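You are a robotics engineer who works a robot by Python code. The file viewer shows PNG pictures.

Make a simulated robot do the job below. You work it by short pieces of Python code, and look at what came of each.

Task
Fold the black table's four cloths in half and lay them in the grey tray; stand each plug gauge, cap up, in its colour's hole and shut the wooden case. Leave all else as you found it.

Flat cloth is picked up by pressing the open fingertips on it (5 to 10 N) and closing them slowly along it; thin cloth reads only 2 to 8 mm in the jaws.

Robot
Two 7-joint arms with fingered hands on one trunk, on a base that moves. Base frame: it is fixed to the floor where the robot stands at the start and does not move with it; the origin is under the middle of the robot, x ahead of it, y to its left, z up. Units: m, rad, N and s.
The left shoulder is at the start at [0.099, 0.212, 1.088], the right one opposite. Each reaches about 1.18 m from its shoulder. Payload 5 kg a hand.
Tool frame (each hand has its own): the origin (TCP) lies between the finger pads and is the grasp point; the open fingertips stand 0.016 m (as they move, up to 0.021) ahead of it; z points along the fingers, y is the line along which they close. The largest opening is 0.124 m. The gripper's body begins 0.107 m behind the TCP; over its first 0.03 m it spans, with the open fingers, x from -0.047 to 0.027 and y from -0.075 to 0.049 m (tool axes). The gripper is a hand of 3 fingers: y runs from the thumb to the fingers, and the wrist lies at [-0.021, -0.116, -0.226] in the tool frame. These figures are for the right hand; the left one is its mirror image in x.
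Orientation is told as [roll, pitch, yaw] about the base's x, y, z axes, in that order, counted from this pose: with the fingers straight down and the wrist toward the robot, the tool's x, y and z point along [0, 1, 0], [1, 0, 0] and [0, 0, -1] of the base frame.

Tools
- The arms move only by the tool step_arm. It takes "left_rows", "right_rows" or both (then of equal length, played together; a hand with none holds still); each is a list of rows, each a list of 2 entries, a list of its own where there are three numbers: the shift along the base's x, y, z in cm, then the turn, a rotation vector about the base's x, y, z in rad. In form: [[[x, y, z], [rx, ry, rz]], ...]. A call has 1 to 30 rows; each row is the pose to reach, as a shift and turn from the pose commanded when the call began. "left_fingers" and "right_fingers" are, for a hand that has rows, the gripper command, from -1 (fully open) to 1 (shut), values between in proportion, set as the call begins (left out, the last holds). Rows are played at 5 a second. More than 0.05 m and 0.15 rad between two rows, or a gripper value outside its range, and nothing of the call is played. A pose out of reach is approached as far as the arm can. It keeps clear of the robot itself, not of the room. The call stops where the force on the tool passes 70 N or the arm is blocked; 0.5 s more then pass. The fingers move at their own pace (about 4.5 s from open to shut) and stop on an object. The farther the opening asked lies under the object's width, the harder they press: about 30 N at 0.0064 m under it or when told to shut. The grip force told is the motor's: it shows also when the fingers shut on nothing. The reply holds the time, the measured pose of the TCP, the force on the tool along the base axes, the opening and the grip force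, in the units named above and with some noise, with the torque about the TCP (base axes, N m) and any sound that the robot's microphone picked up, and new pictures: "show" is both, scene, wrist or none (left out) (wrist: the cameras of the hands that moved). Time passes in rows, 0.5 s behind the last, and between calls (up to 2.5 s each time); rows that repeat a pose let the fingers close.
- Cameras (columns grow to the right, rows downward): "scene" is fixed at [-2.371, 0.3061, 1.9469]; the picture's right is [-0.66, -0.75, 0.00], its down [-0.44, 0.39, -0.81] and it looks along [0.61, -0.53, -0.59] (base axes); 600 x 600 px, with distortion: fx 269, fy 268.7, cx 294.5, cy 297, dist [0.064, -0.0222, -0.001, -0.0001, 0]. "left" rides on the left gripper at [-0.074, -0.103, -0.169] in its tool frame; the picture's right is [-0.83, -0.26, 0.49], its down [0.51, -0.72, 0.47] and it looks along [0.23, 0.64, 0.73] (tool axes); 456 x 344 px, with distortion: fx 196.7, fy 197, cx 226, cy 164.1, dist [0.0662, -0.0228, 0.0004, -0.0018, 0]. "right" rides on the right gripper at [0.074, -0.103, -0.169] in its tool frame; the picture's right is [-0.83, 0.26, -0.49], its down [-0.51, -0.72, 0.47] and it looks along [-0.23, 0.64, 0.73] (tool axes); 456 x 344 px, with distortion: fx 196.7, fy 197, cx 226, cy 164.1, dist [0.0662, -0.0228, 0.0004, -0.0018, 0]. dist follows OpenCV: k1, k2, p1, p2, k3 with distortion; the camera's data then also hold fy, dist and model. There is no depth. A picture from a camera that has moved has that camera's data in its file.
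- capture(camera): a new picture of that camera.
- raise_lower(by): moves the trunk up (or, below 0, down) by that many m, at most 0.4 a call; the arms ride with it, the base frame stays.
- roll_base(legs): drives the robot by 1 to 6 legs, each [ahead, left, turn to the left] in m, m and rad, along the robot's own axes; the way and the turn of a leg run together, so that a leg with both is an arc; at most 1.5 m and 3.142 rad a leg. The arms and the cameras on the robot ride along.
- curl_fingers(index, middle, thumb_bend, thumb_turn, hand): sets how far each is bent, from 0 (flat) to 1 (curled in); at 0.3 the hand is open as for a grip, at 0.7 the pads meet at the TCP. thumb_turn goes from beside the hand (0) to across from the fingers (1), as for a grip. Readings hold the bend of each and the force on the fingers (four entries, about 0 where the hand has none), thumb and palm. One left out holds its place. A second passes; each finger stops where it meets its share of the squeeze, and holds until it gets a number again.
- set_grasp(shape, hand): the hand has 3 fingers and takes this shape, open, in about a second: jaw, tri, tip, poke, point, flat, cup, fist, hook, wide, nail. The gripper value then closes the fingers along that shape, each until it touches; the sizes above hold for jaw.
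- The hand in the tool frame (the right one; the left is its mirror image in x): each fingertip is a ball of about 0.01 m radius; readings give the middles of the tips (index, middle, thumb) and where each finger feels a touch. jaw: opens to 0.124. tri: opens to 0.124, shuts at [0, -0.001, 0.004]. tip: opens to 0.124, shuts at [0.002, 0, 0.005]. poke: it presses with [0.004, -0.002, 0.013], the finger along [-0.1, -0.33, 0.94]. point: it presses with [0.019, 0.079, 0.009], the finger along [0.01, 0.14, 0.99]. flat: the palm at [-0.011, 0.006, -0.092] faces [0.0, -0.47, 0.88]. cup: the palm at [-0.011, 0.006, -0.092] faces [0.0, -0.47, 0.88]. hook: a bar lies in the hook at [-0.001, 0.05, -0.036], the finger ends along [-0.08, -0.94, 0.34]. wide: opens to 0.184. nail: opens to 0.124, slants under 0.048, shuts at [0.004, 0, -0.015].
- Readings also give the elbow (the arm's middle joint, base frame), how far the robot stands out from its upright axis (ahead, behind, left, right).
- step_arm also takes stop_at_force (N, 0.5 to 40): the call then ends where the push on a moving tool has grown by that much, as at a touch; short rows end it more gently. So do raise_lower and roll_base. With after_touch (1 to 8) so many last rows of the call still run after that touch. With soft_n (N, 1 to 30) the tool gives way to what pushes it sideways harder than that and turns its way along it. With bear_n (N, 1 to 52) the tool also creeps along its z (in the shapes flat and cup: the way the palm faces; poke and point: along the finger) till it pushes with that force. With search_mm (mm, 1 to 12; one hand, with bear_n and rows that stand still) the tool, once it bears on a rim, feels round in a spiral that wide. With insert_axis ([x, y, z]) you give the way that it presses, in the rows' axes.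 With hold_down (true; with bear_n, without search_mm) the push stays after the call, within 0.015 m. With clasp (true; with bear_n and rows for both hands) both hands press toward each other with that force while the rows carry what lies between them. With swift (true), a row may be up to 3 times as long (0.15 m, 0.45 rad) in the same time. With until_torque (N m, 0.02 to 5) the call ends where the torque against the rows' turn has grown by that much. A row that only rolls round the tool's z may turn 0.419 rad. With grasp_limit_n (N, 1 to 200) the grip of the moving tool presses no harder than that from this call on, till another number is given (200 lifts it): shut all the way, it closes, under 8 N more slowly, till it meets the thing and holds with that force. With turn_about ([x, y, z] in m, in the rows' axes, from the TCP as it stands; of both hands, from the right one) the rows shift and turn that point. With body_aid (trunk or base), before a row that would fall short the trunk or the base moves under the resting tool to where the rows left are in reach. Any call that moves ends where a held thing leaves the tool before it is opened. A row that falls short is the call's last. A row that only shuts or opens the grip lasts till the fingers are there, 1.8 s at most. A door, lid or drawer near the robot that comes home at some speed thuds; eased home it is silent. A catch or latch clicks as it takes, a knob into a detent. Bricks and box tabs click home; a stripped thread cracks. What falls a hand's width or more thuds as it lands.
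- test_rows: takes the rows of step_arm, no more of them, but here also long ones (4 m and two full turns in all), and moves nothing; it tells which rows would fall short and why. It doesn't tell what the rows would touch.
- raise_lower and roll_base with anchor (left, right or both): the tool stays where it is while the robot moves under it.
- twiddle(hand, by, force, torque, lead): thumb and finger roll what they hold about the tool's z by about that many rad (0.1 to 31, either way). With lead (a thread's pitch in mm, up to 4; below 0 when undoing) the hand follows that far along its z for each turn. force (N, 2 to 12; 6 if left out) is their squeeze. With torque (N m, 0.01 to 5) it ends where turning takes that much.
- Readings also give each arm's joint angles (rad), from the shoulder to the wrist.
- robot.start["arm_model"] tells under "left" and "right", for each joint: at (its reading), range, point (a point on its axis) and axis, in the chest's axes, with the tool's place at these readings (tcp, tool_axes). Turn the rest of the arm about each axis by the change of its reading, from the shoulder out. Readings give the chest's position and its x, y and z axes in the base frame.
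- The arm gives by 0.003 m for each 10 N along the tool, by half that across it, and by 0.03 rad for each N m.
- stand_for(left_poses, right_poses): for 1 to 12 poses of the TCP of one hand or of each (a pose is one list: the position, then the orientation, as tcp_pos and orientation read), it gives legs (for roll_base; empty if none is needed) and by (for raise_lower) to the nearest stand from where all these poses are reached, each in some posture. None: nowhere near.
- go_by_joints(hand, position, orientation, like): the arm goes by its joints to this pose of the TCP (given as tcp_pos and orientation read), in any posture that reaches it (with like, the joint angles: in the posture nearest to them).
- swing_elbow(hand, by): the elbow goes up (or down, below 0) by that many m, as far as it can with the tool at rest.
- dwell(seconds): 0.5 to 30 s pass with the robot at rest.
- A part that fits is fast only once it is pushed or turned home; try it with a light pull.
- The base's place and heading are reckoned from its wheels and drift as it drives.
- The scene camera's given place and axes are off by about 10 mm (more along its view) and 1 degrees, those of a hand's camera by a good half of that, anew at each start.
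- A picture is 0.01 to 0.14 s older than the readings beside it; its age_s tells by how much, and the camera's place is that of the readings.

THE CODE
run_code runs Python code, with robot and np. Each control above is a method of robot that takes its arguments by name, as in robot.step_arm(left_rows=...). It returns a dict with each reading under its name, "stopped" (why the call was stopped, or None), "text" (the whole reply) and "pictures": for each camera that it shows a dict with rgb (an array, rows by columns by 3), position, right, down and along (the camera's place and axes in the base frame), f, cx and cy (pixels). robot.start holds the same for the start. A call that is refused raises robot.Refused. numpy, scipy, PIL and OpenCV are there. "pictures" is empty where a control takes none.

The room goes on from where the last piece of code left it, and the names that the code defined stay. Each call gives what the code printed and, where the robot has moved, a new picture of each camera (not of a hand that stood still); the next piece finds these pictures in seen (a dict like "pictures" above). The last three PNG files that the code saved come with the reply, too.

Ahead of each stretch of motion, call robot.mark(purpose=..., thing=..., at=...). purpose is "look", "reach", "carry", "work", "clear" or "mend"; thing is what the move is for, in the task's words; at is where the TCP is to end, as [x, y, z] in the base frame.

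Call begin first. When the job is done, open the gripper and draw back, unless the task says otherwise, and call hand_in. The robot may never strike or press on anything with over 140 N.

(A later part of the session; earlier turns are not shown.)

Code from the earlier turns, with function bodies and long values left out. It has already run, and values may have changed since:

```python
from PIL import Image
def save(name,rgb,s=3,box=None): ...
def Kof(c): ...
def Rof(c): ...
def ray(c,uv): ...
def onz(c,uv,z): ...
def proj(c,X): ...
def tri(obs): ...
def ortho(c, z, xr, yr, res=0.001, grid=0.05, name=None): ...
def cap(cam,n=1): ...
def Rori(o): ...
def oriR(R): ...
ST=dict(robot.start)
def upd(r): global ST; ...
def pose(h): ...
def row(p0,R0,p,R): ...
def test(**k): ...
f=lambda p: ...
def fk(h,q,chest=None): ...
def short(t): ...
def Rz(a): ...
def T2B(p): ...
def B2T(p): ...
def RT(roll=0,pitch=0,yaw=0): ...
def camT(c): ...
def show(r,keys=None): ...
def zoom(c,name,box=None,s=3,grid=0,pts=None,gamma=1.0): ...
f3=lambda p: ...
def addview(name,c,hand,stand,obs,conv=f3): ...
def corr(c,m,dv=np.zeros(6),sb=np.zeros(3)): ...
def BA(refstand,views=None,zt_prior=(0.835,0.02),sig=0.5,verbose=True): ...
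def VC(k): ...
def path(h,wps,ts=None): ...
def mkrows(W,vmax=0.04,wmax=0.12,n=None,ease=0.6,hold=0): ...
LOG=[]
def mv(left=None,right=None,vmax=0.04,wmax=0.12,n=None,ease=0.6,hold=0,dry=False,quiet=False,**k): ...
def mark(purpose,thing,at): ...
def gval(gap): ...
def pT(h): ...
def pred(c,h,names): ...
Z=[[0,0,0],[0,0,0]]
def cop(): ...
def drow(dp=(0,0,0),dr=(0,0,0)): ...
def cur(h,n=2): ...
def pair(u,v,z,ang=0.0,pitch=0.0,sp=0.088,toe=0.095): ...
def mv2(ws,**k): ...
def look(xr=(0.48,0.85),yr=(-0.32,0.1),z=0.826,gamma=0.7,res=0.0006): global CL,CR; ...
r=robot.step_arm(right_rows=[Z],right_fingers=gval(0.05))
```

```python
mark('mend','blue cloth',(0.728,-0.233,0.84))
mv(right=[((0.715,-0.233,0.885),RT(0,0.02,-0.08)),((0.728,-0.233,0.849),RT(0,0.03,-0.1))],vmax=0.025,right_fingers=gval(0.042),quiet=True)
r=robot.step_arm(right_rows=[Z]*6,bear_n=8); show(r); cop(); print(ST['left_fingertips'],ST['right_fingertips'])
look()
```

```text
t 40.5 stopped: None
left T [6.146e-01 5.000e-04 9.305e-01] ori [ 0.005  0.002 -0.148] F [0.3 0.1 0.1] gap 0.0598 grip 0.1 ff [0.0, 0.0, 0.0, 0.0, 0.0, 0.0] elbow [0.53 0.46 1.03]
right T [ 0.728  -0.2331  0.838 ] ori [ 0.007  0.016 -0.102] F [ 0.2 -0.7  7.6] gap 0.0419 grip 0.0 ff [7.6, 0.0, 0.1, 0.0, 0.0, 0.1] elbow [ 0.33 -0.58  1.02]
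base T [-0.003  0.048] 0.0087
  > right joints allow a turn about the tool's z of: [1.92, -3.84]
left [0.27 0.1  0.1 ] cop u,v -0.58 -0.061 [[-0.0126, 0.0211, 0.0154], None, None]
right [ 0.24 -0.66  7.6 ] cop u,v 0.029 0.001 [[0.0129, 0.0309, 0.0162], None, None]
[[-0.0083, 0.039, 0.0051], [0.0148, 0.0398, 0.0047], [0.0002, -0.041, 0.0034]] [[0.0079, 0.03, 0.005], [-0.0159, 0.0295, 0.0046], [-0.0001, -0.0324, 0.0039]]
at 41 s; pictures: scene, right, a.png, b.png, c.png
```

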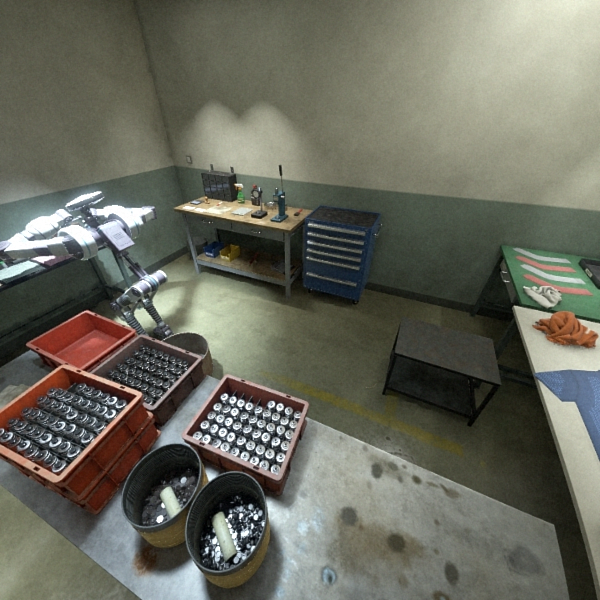

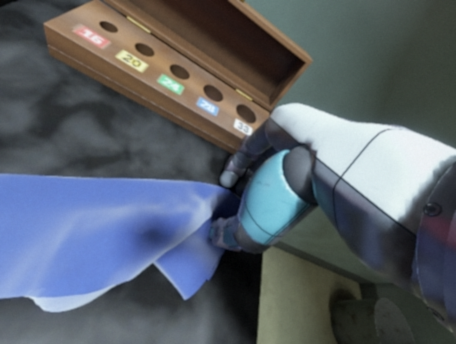

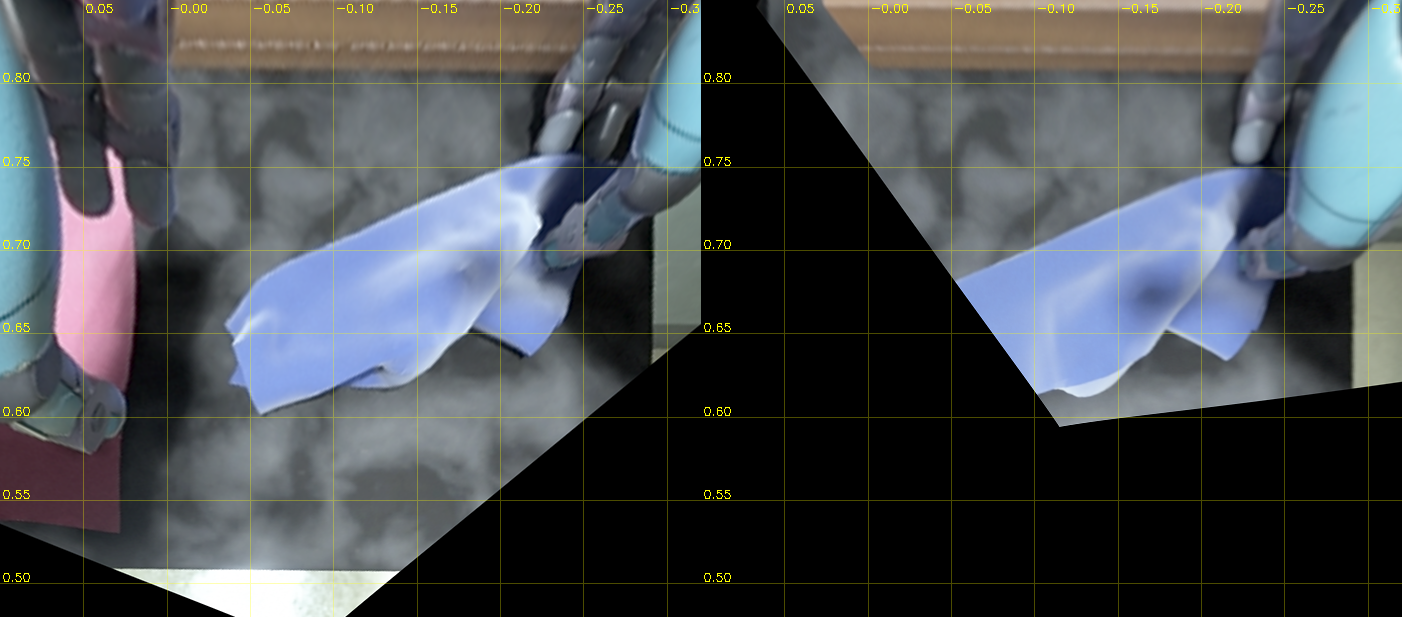

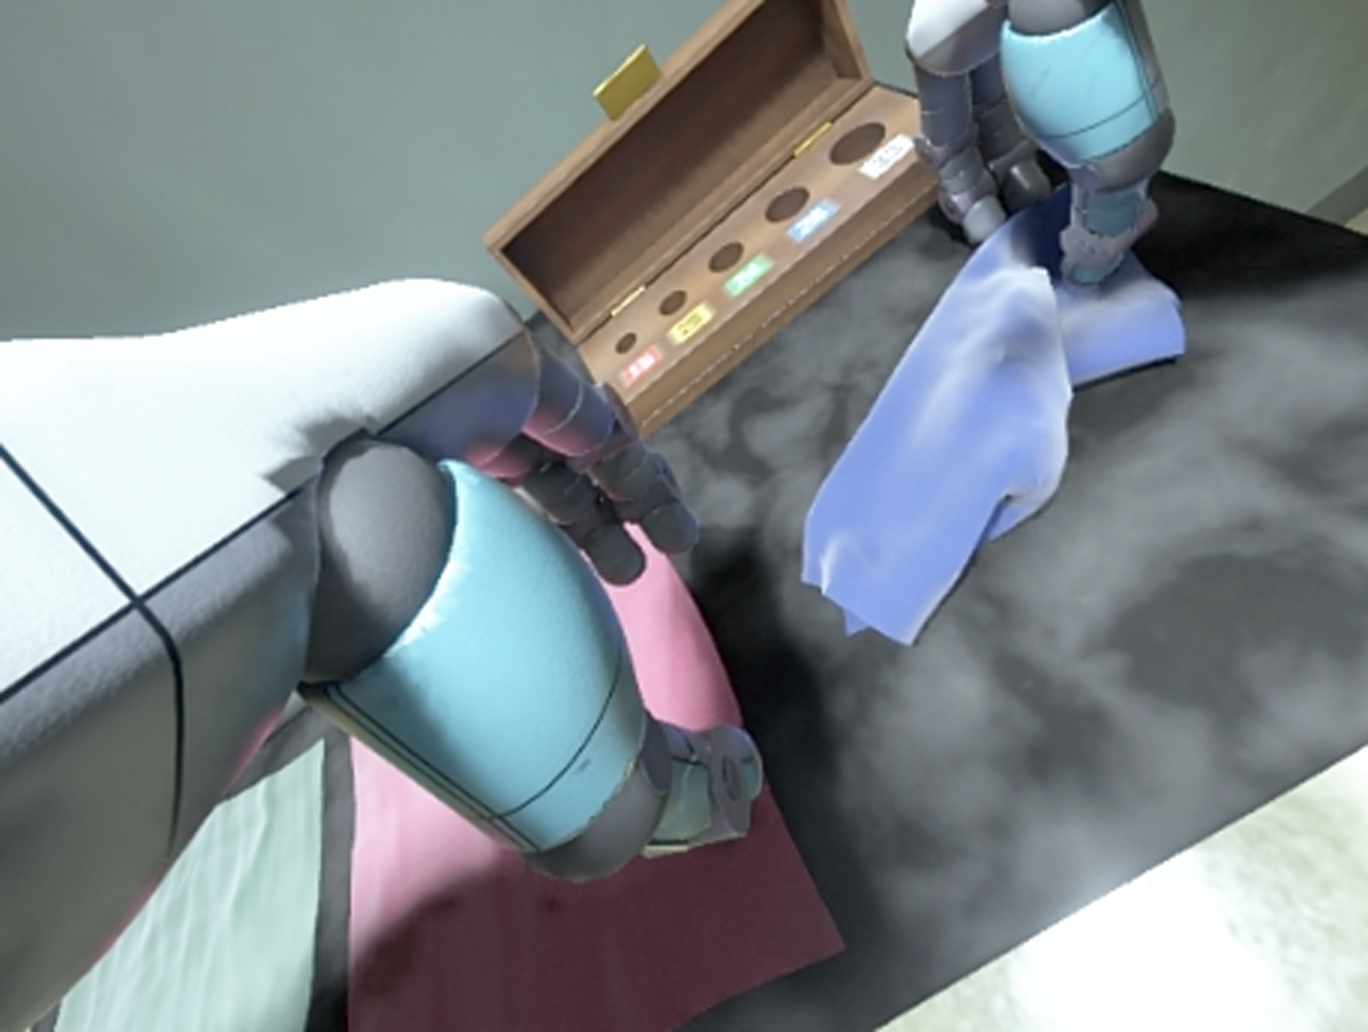

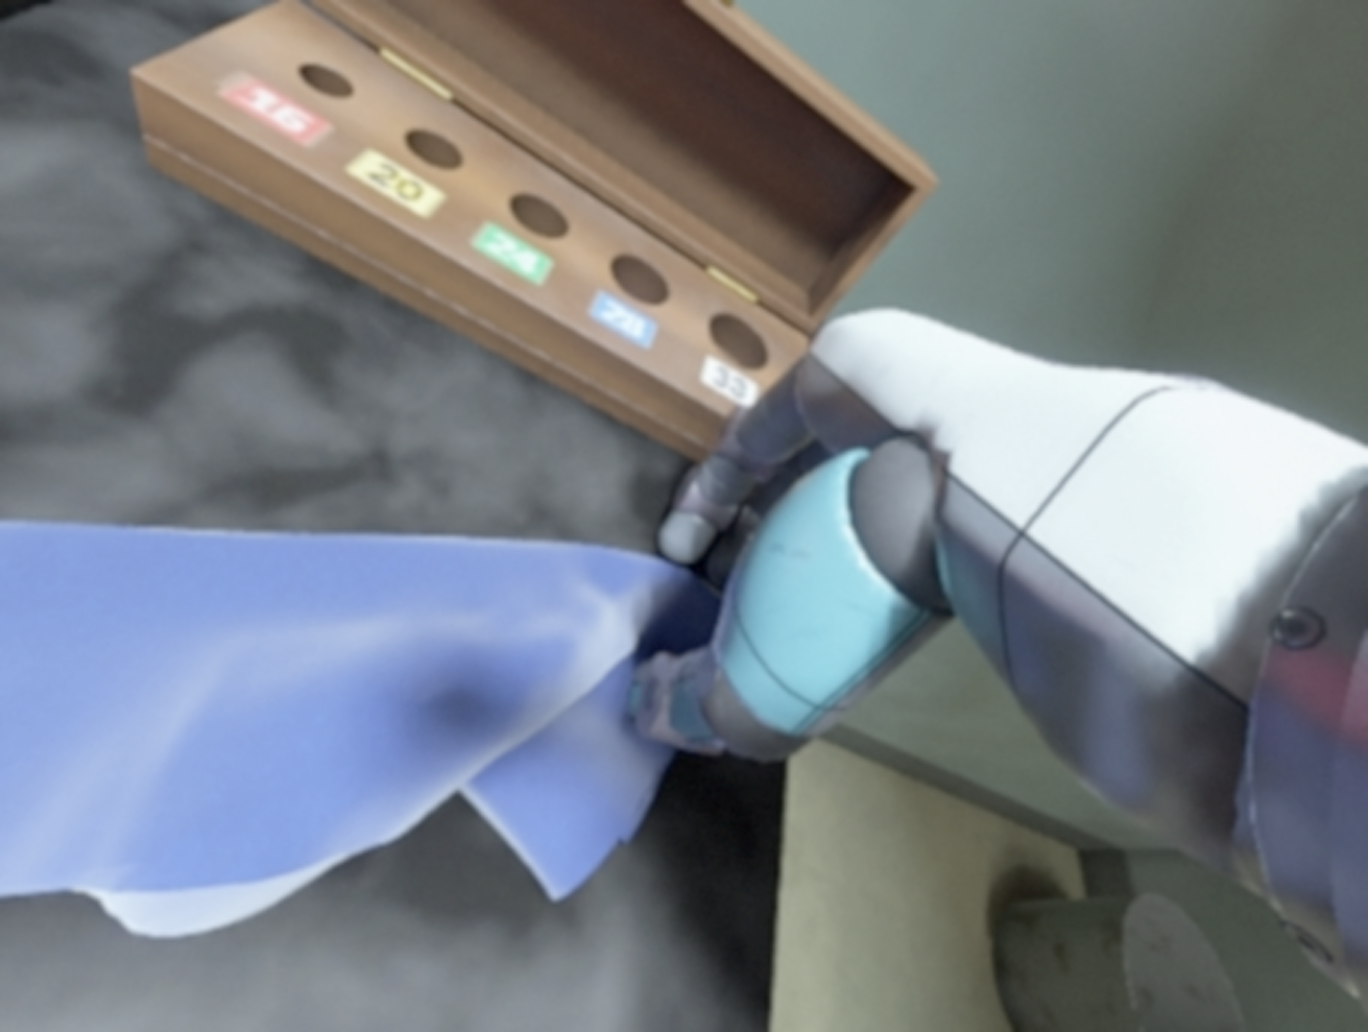

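```python
rows=[drow((0,0,0),(0,-0.02,0))]*3
r=robot.step_arm(right_rows=rows,bear_n=7,right_fingers=1,grasp_limit_n=15); show(r); cop(); print(ST['right_fingertips'],ST['right_bend'])
look()
```

```text
t 41.6 stopped: None
left T [6.149e-01 6.000e-04 9.306e-01] ori [ 0.005  0.002 -0.148] F [ 0.  -0.1  0. ] gap 0.0598 grip 0.0 ff [0.0, 0.1, 0.0, 0.0, 0.0, 0.0] elbow [0.53 0.46 1.03]
right T [ 0.729  -0.2331  0.8391] ori [ 0.002  0.    -0.106] F [ 4.2 -1.   7.8] gap 0.0195 grip 0.0 ff [7.9, 0.0, 0.0, 0.0, 0.0, 0.1] elbow [ 0.33 -0.58  1.02]
base T [-0.003  0.048] 0.0087
  > right joints allow a turn about the tool's z of: [1.92, -3.84]
code16:4: RuntimeWarning: divide by zero encountered in scalar divide
  F=B2T(ST[h+'_ft_force']); Mo=B2T(ST[h+'_moment']); print(h,F.round(2),'cop u,v',(-Mo[1]/F[2]).round(3),(Mo[0]/F[2]).round(3),ST.get(h+'_touch'))
left [ 0.05 -0.13  0.  ] cop u,v -inf inf [[-0.0126, 0.0211, 0.0154], None, None]
right [ 4.19 -0.96  7.8 ] cop u,v 0.049 0.008 [[0.013, 0.0265, 0.0174], None, None]
[[0.008, 0.025, 0.0055], [-0.0161, 0.0188, 0.0054], [-0.0003, -0.021, 0.0035]] [0.59, 0.64, 0.64, 1.0]
at 42 s; pictures: scene, right, a.png, b.png, c.png
```

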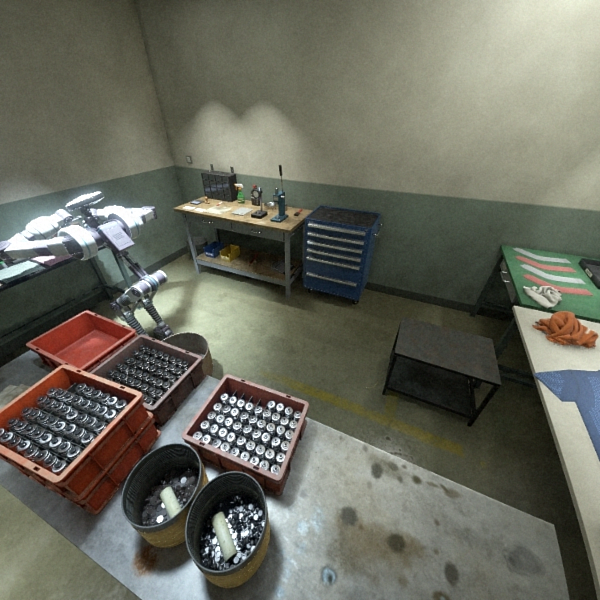

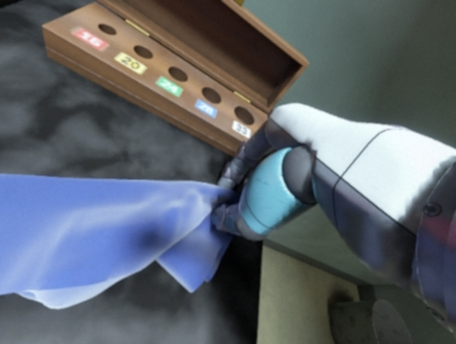

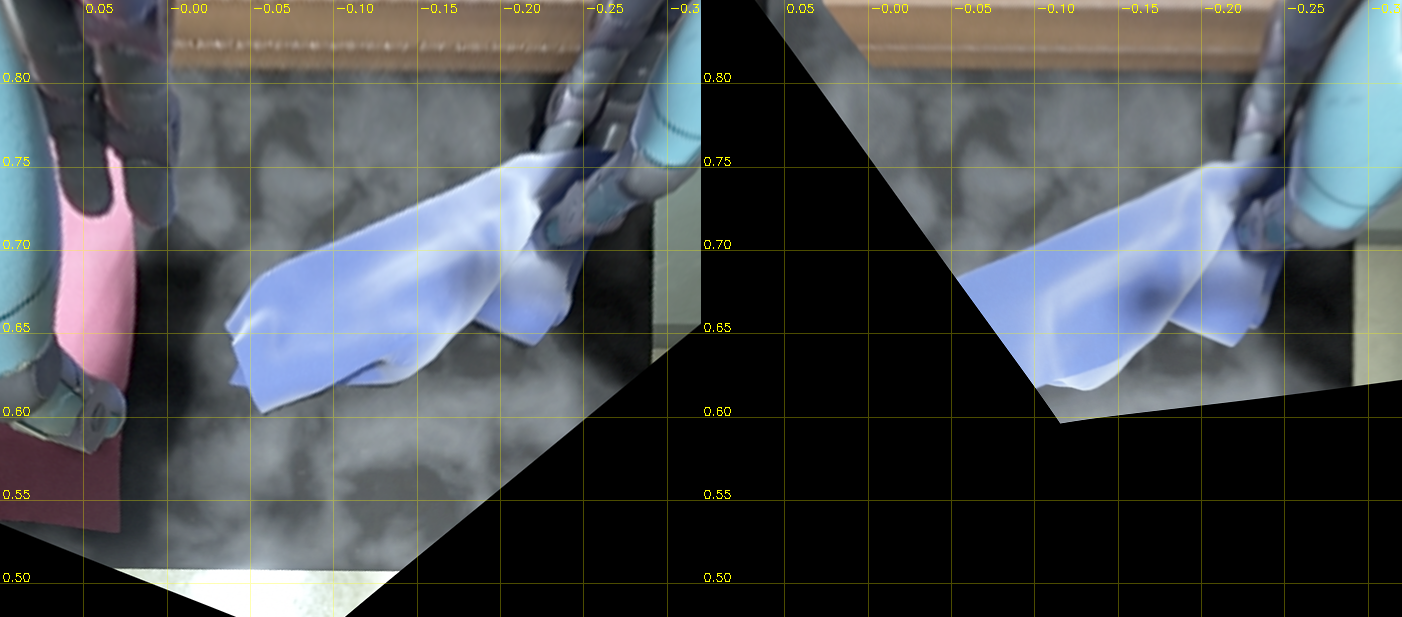

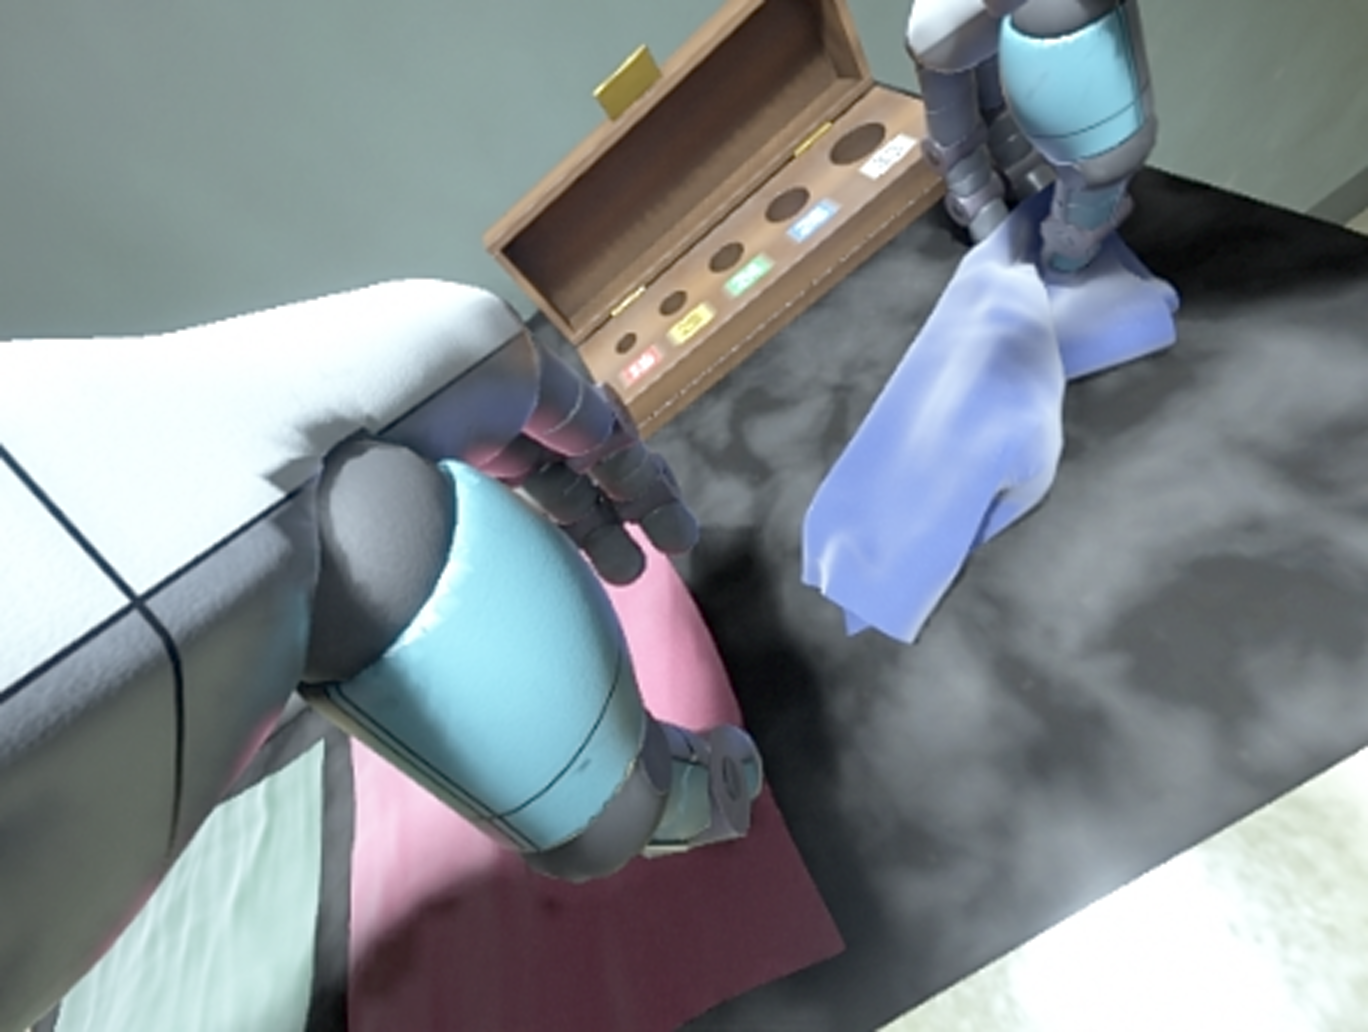

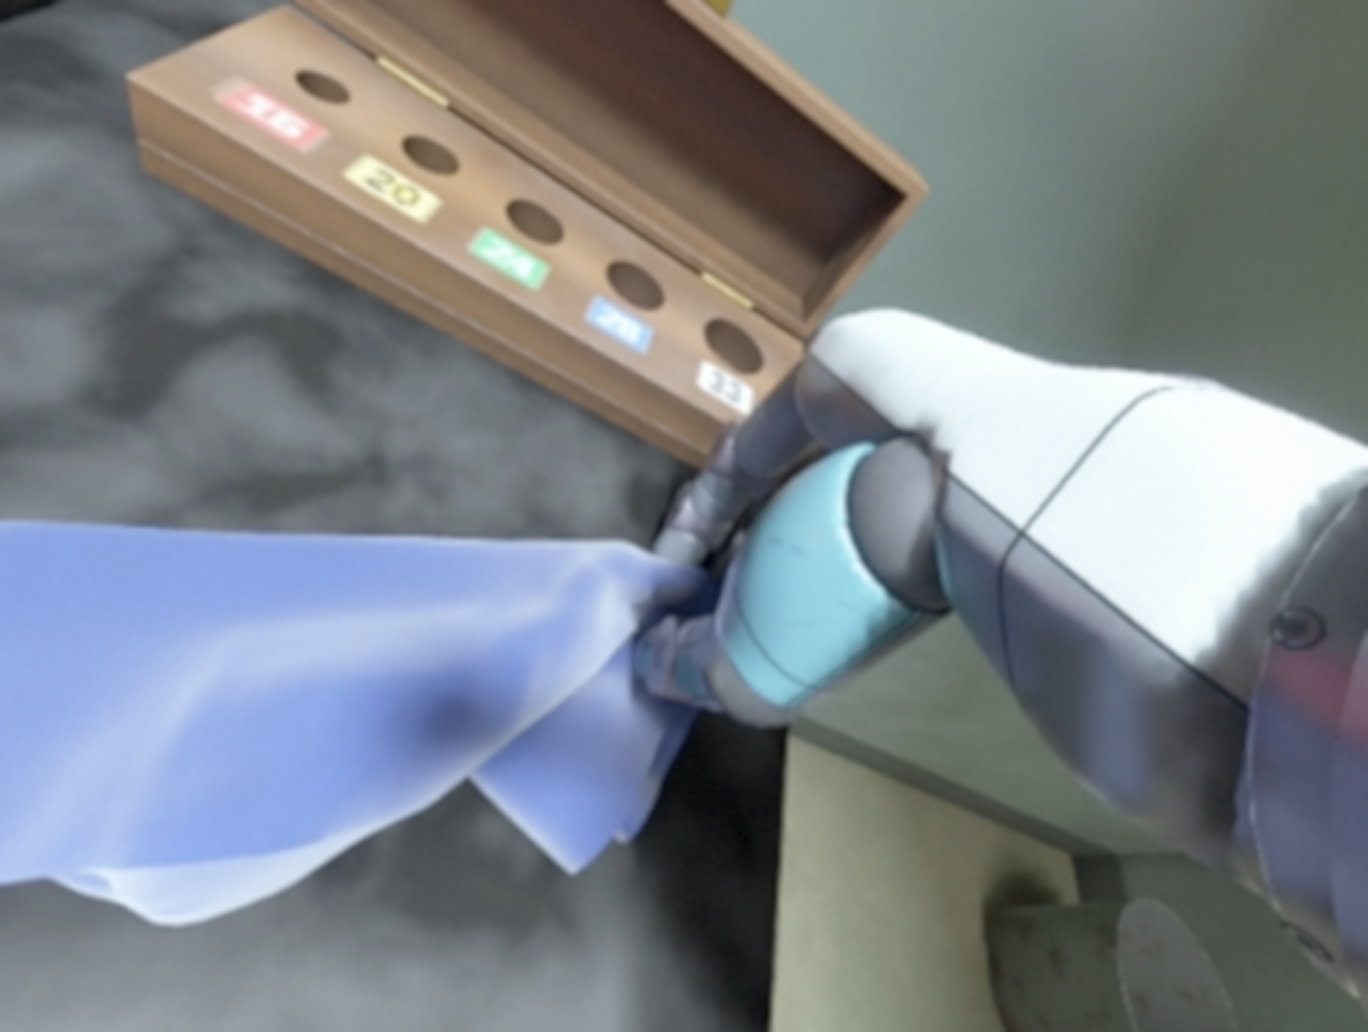

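```python
r=robot.step_arm(right_rows=[Z]*4,bear_n=6,right_fingers=1); show(r); print(ST['right_fingertips'],ST['right_bend'])
look()
```

```text
t 43.9 stopped: None
left T [6.146e-01 4.000e-04 9.308e-01] ori [ 0.005  0.002 -0.148] F [-0.1 -0.  -0.1] gap 0.0598 grip 0.0 ff [0.0, 0.0, 0.1, 0.0, 0.0, 0.0] elbow [0.53 0.46 1.03]
right T [ 0.728  -0.2336  0.8382] ori [ 0.     0.005 -0.106] F [ 1.1 -1.6  6.2] gap 0.0 grip 15.0 ff [5.5, 0.1, 0.1, 0.1, 0.1, 0.0] elbow [ 0.33 -0.58  1.02]
base T [-0.003  0.048] 0.0087
  > right joints allow a turn about the tool's z of: [1.92, -3.84]
[[0.0105, 0.0083, 0.0058], [-0.0154, 0.0031, 0.0052], [0.0, -0.0076, 0.0039]] [0.68, 0.71, 0.7, 1.0]
at 44 s; pictures: scene, right, a.png, b.png, c.png
```

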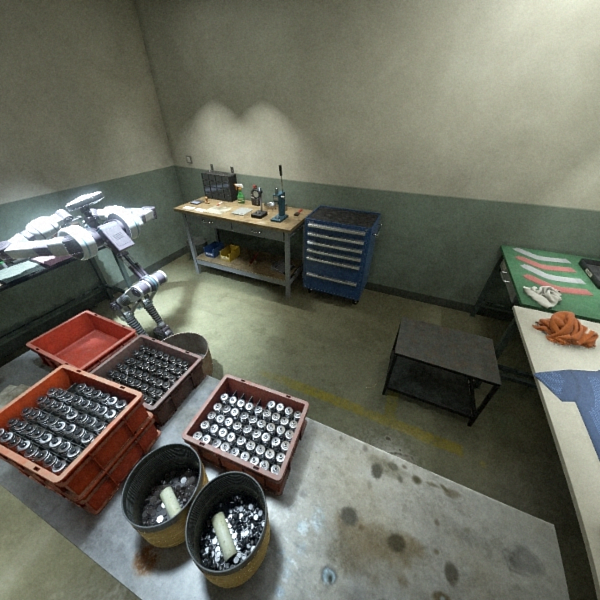

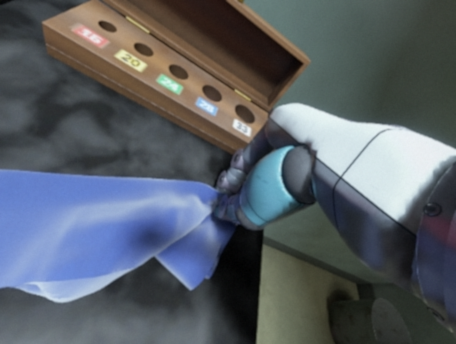

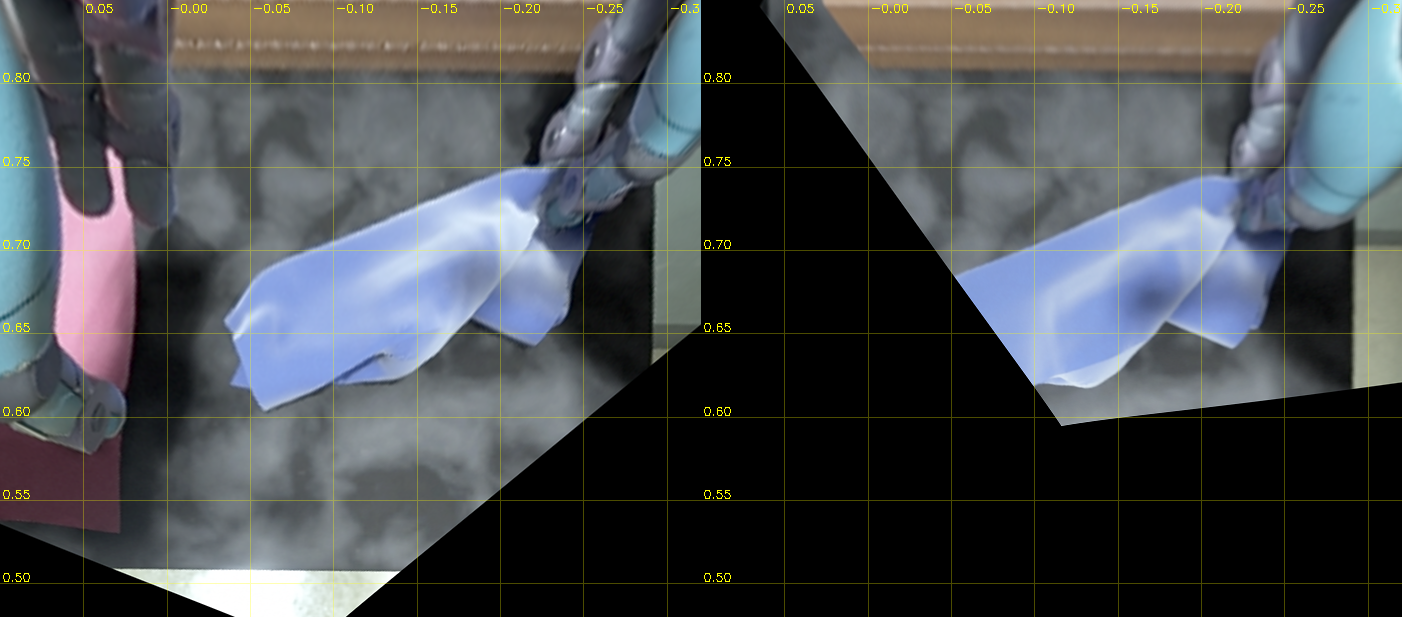

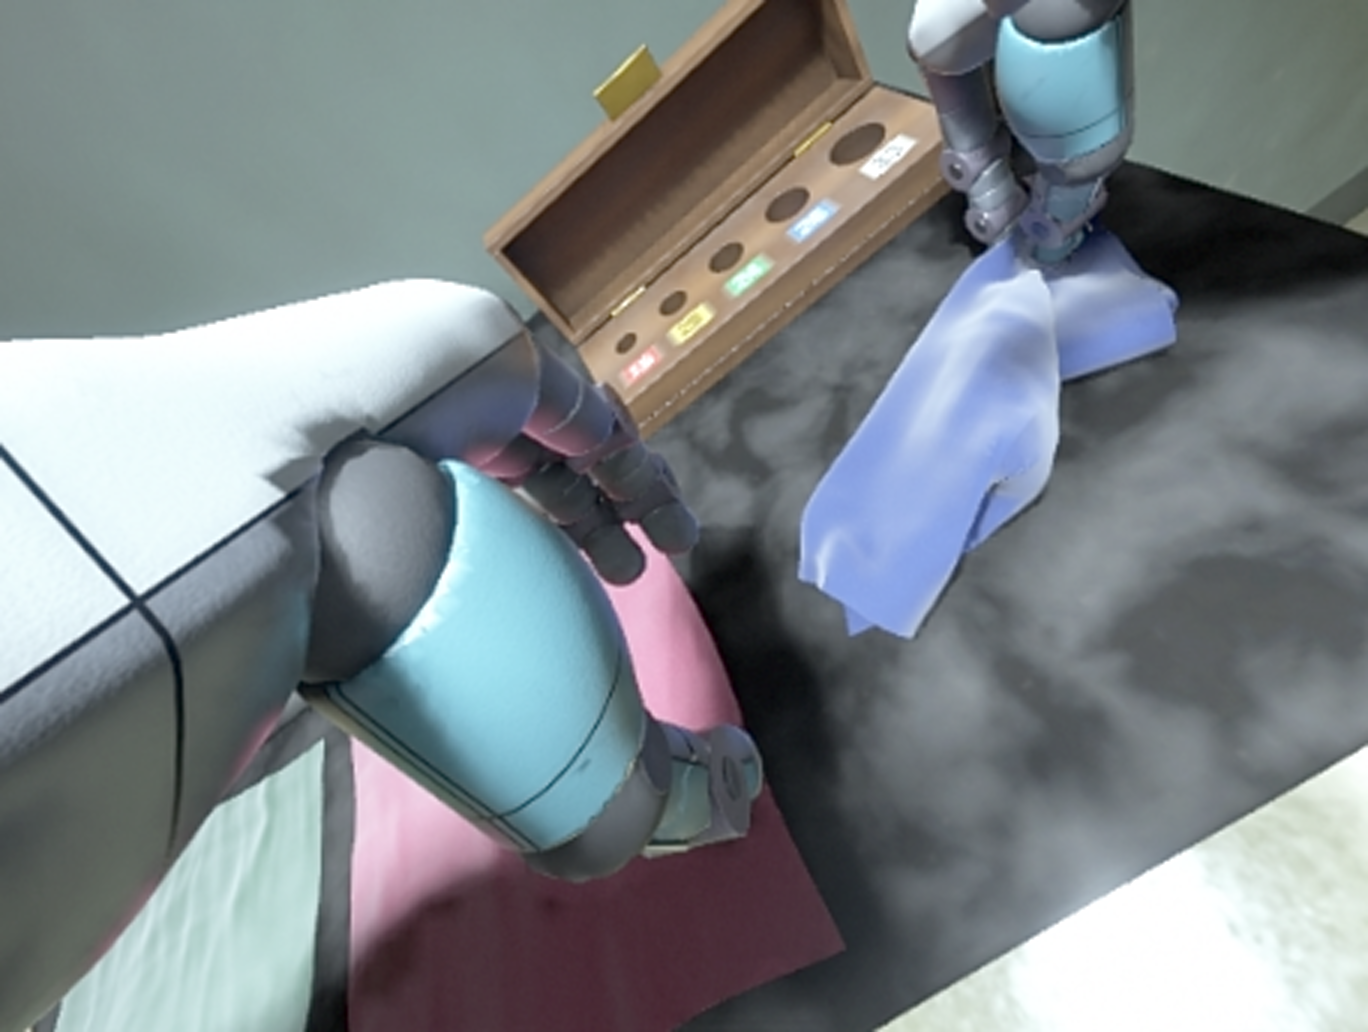

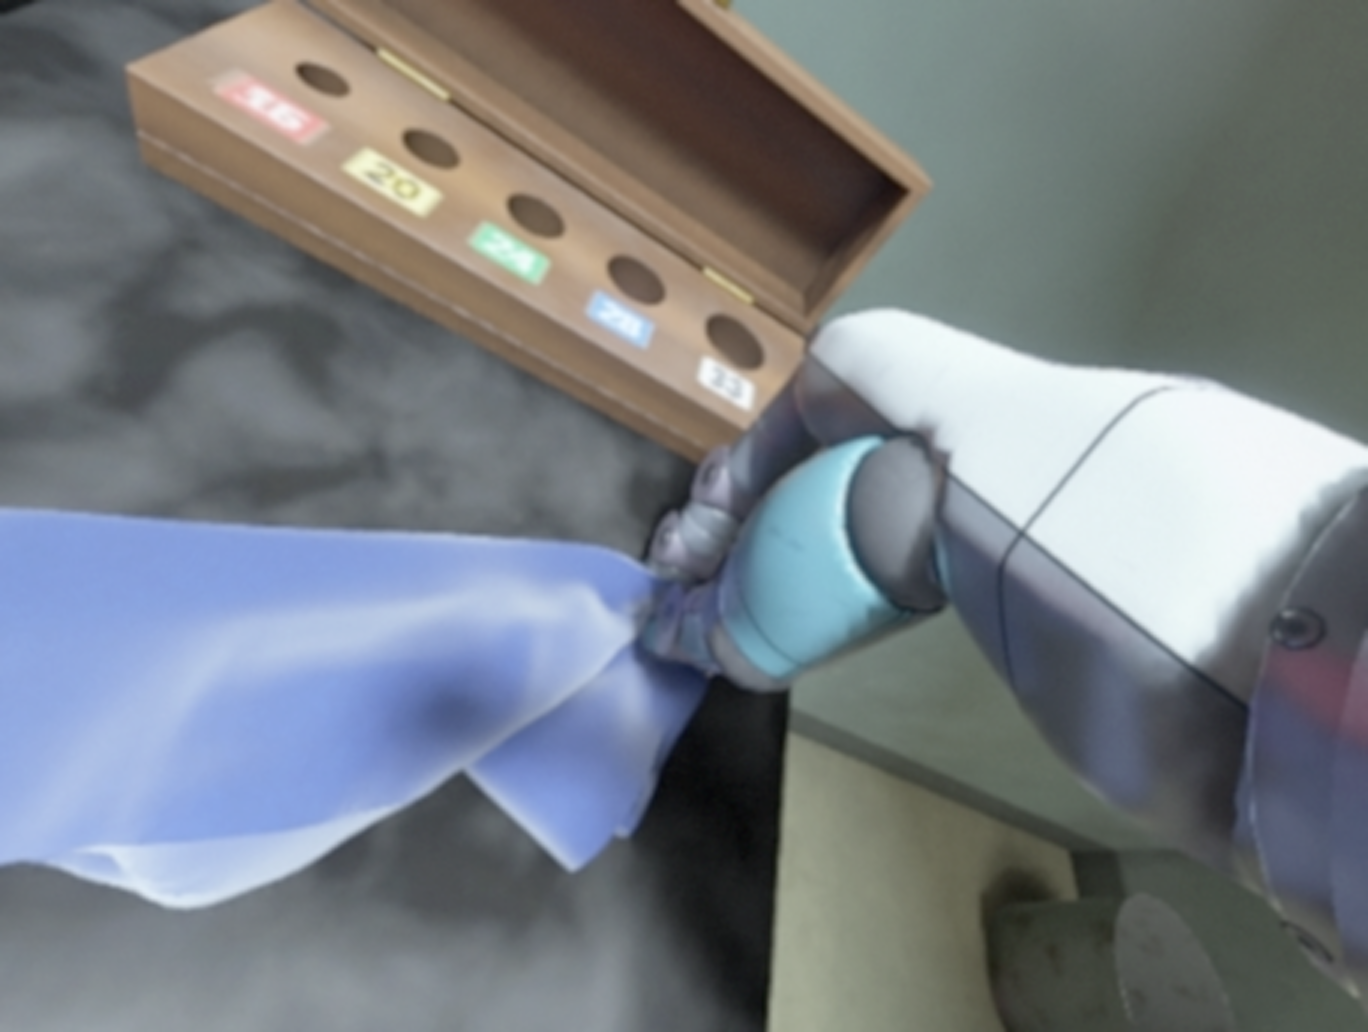

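```python
mark('mend','blue cloth',(0.653,-0.062,0.852))
mv(left=[((0.635,-0.04,0.90),RT(0,-0.15,-0.05)),((0.653,-0.062,0.868),RT(0,-0.25,0.0))],right=[((0.728,-0.2336,0.848),RT(0,0,0.0)),((0.728,-0.2336,0.853),RT(0,0,0.3))],vmax=0.02)
print(ST['right_fingertips'])
look()
```

```text
t 45.8 stopped: None
left T [ 0.6531 -0.062   0.8675] ori [-0.002 -0.251  0.002] F [0.  0.1 0.3] gap 0.0598 grip 0.0 ff [0.1, 0.1, 0.0, 0.0, 0.0, 0.1] elbow [0.55 0.4  1.  ]
right T [ 0.727  -0.2325  0.8503] ori [0.    0.001 0.302] F [ 0.3  0.1 -0.4] gap 0.0 grip 14.6 ff [0.0, 0.0, 0.0, 0.1, 0.0, 0.0] elbow [ 0.3  -0.59  1.03]
base T [-0.003  0.048] 0.0087
  > left joints allow a turn about the tool's z of: [4.189, -1.222]
  > right joints allow a turn about the tool's z of: [2.269, -3.491]
[[0.0093, 0.0077, 0.006], [-0.0154, 0.0031, 0.0052], [-0.0005, -0.0085, 0.004]]
at 46 s; pictures: scene, right, left, a.png, b.png, c.png
```

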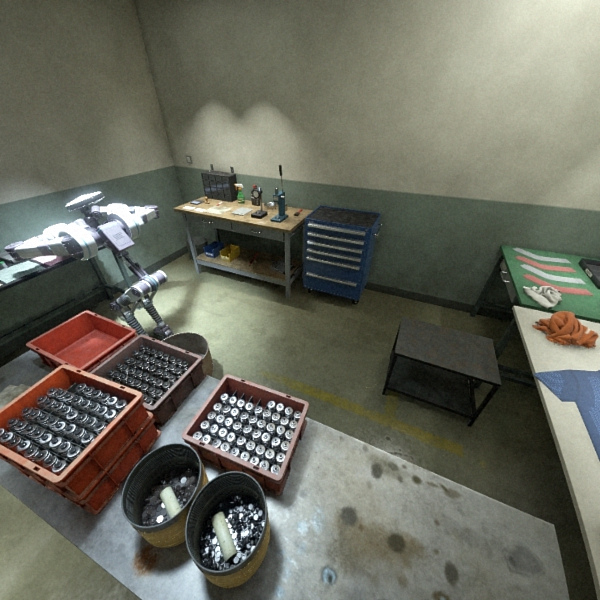

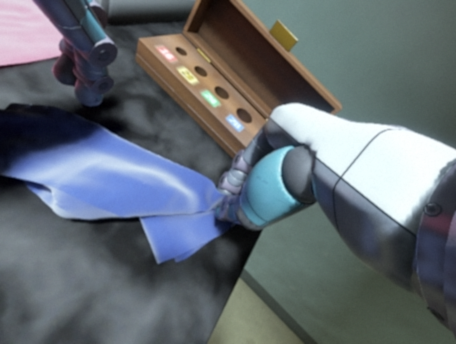

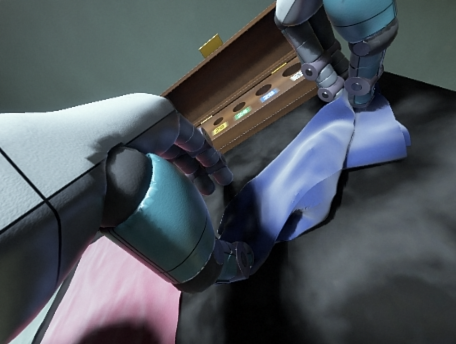

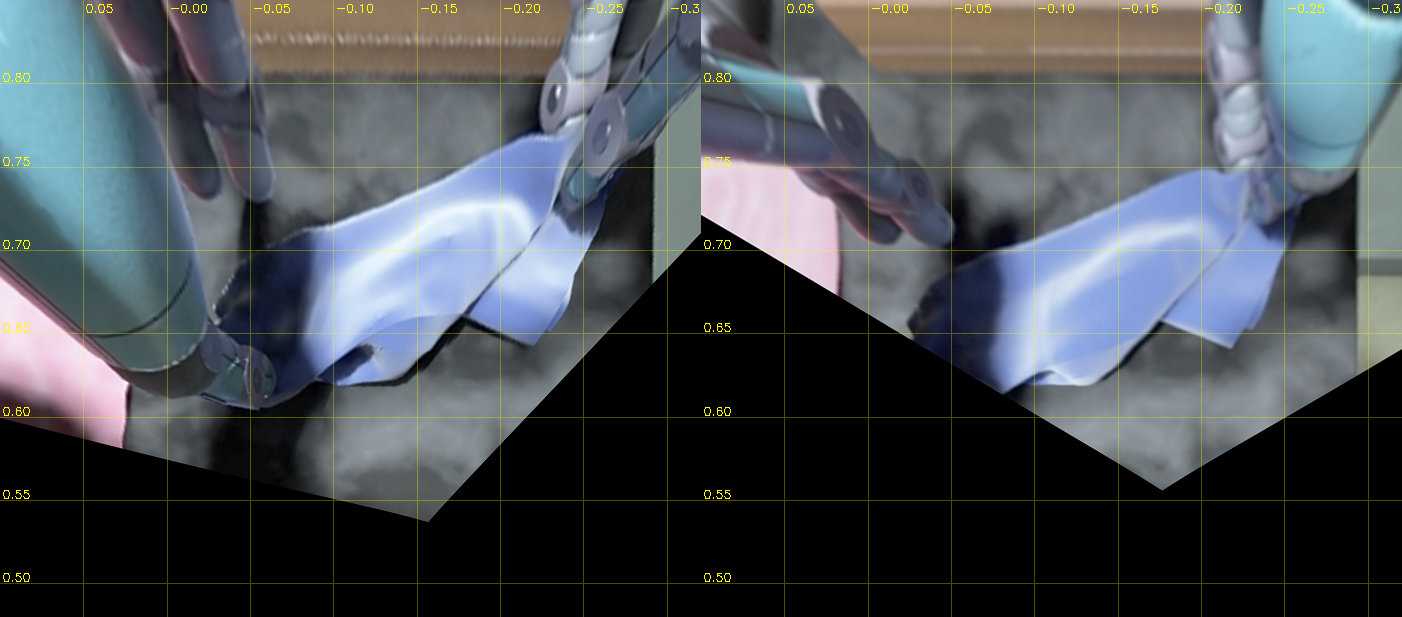

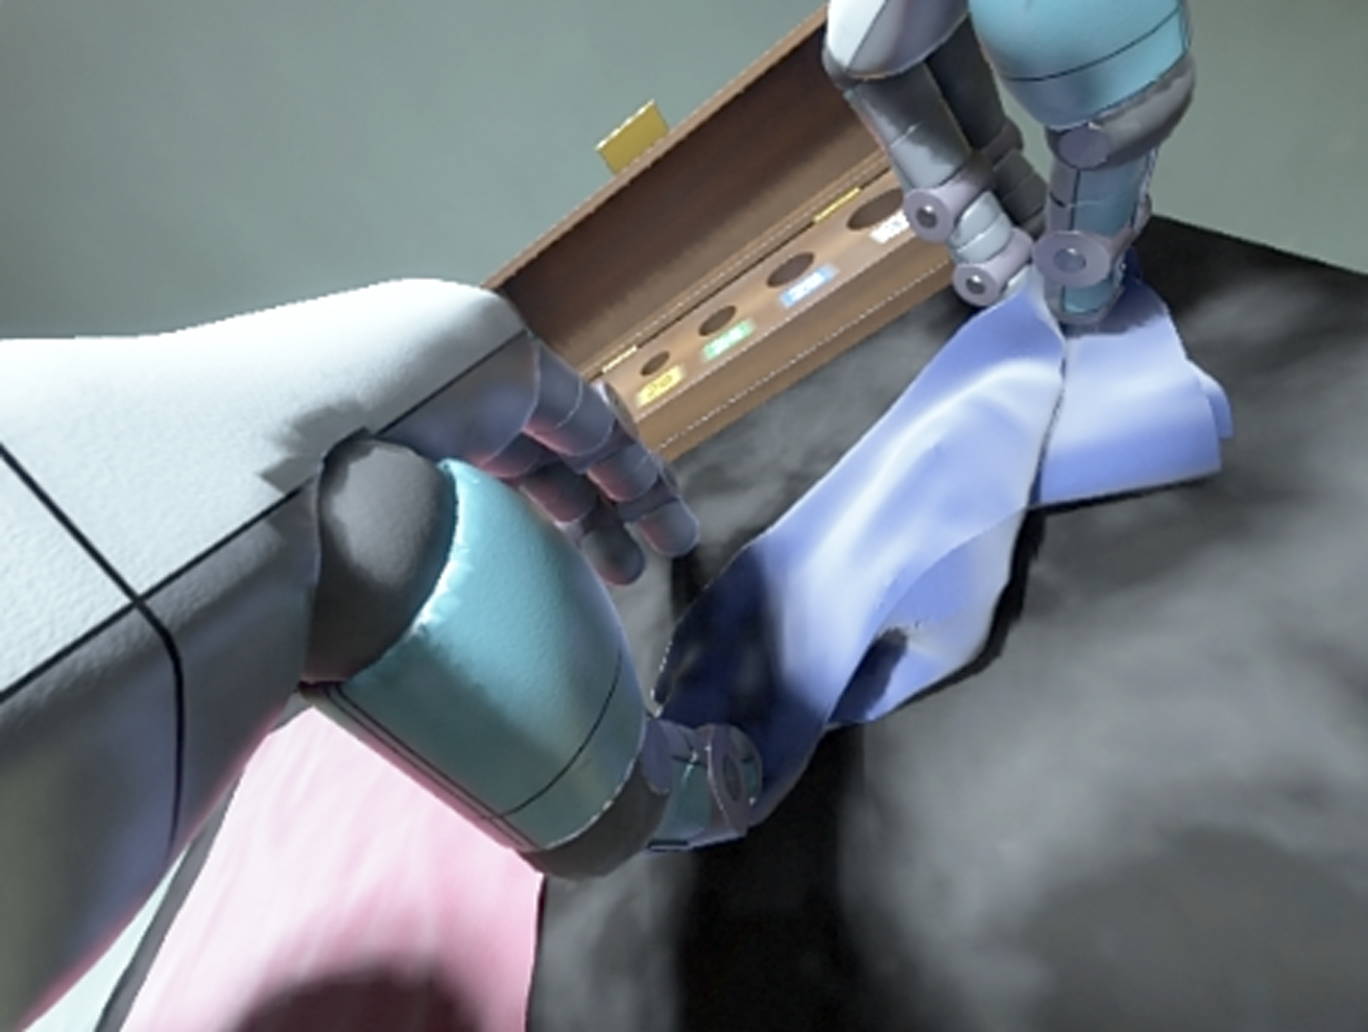

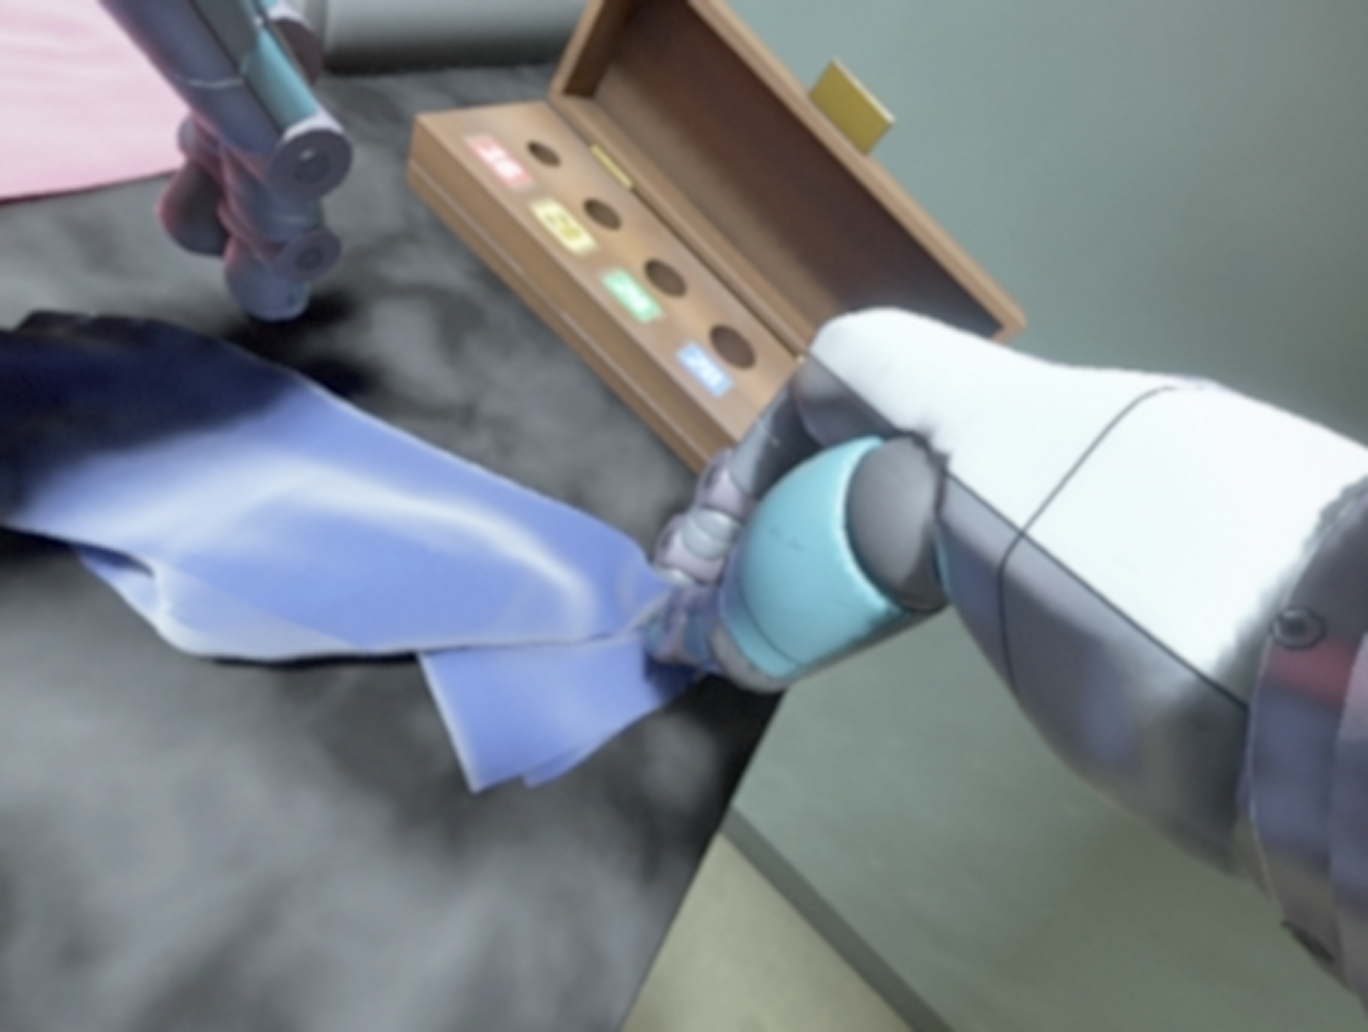

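```python
mark('mend','blue cloth',(0.60,-0.072,0.851))
mv(left=[((0.653,-0.063,0.854),RT(0,-0.25,0.0))],n=2,quiet=True)
rows=[Z]*3+[drow((-0.054*s,-0.011*s,0)) for s in np.linspace(0,1,9)[1:]]
r=robot.step_arm(left_rows=rows,bear_n=3.5); show(r)
look()
```

```text
t 49.2 stopped: None
left T [ 0.6025 -0.0733  0.8476] ori [-0.005 -0.249  0.002] F [5.2 1.1 7.8] gap 0.0587 grip 0.1 ff [0.0, 0.0, 0.0, 0.1, 8.2, 0.0] elbow [0.55 0.37 0.97]
right T [ 0.7269 -0.2325  0.8501] ori [0.    0.002 0.309] F [-0.1  0.3 -0.6] gap 0.0 grip 14.7 ff [0.0, 0.0, 0.0, 0.0, 0.0, 0.1] elbow [ 0.3  -0.59  1.03]
base T [-0.003  0.048] 0.0087
  > left joints allow a turn about the tool's z of: [3.665, -1.047]
at 49 s; pictures: scene, left, a.png, b.png, c.png
```

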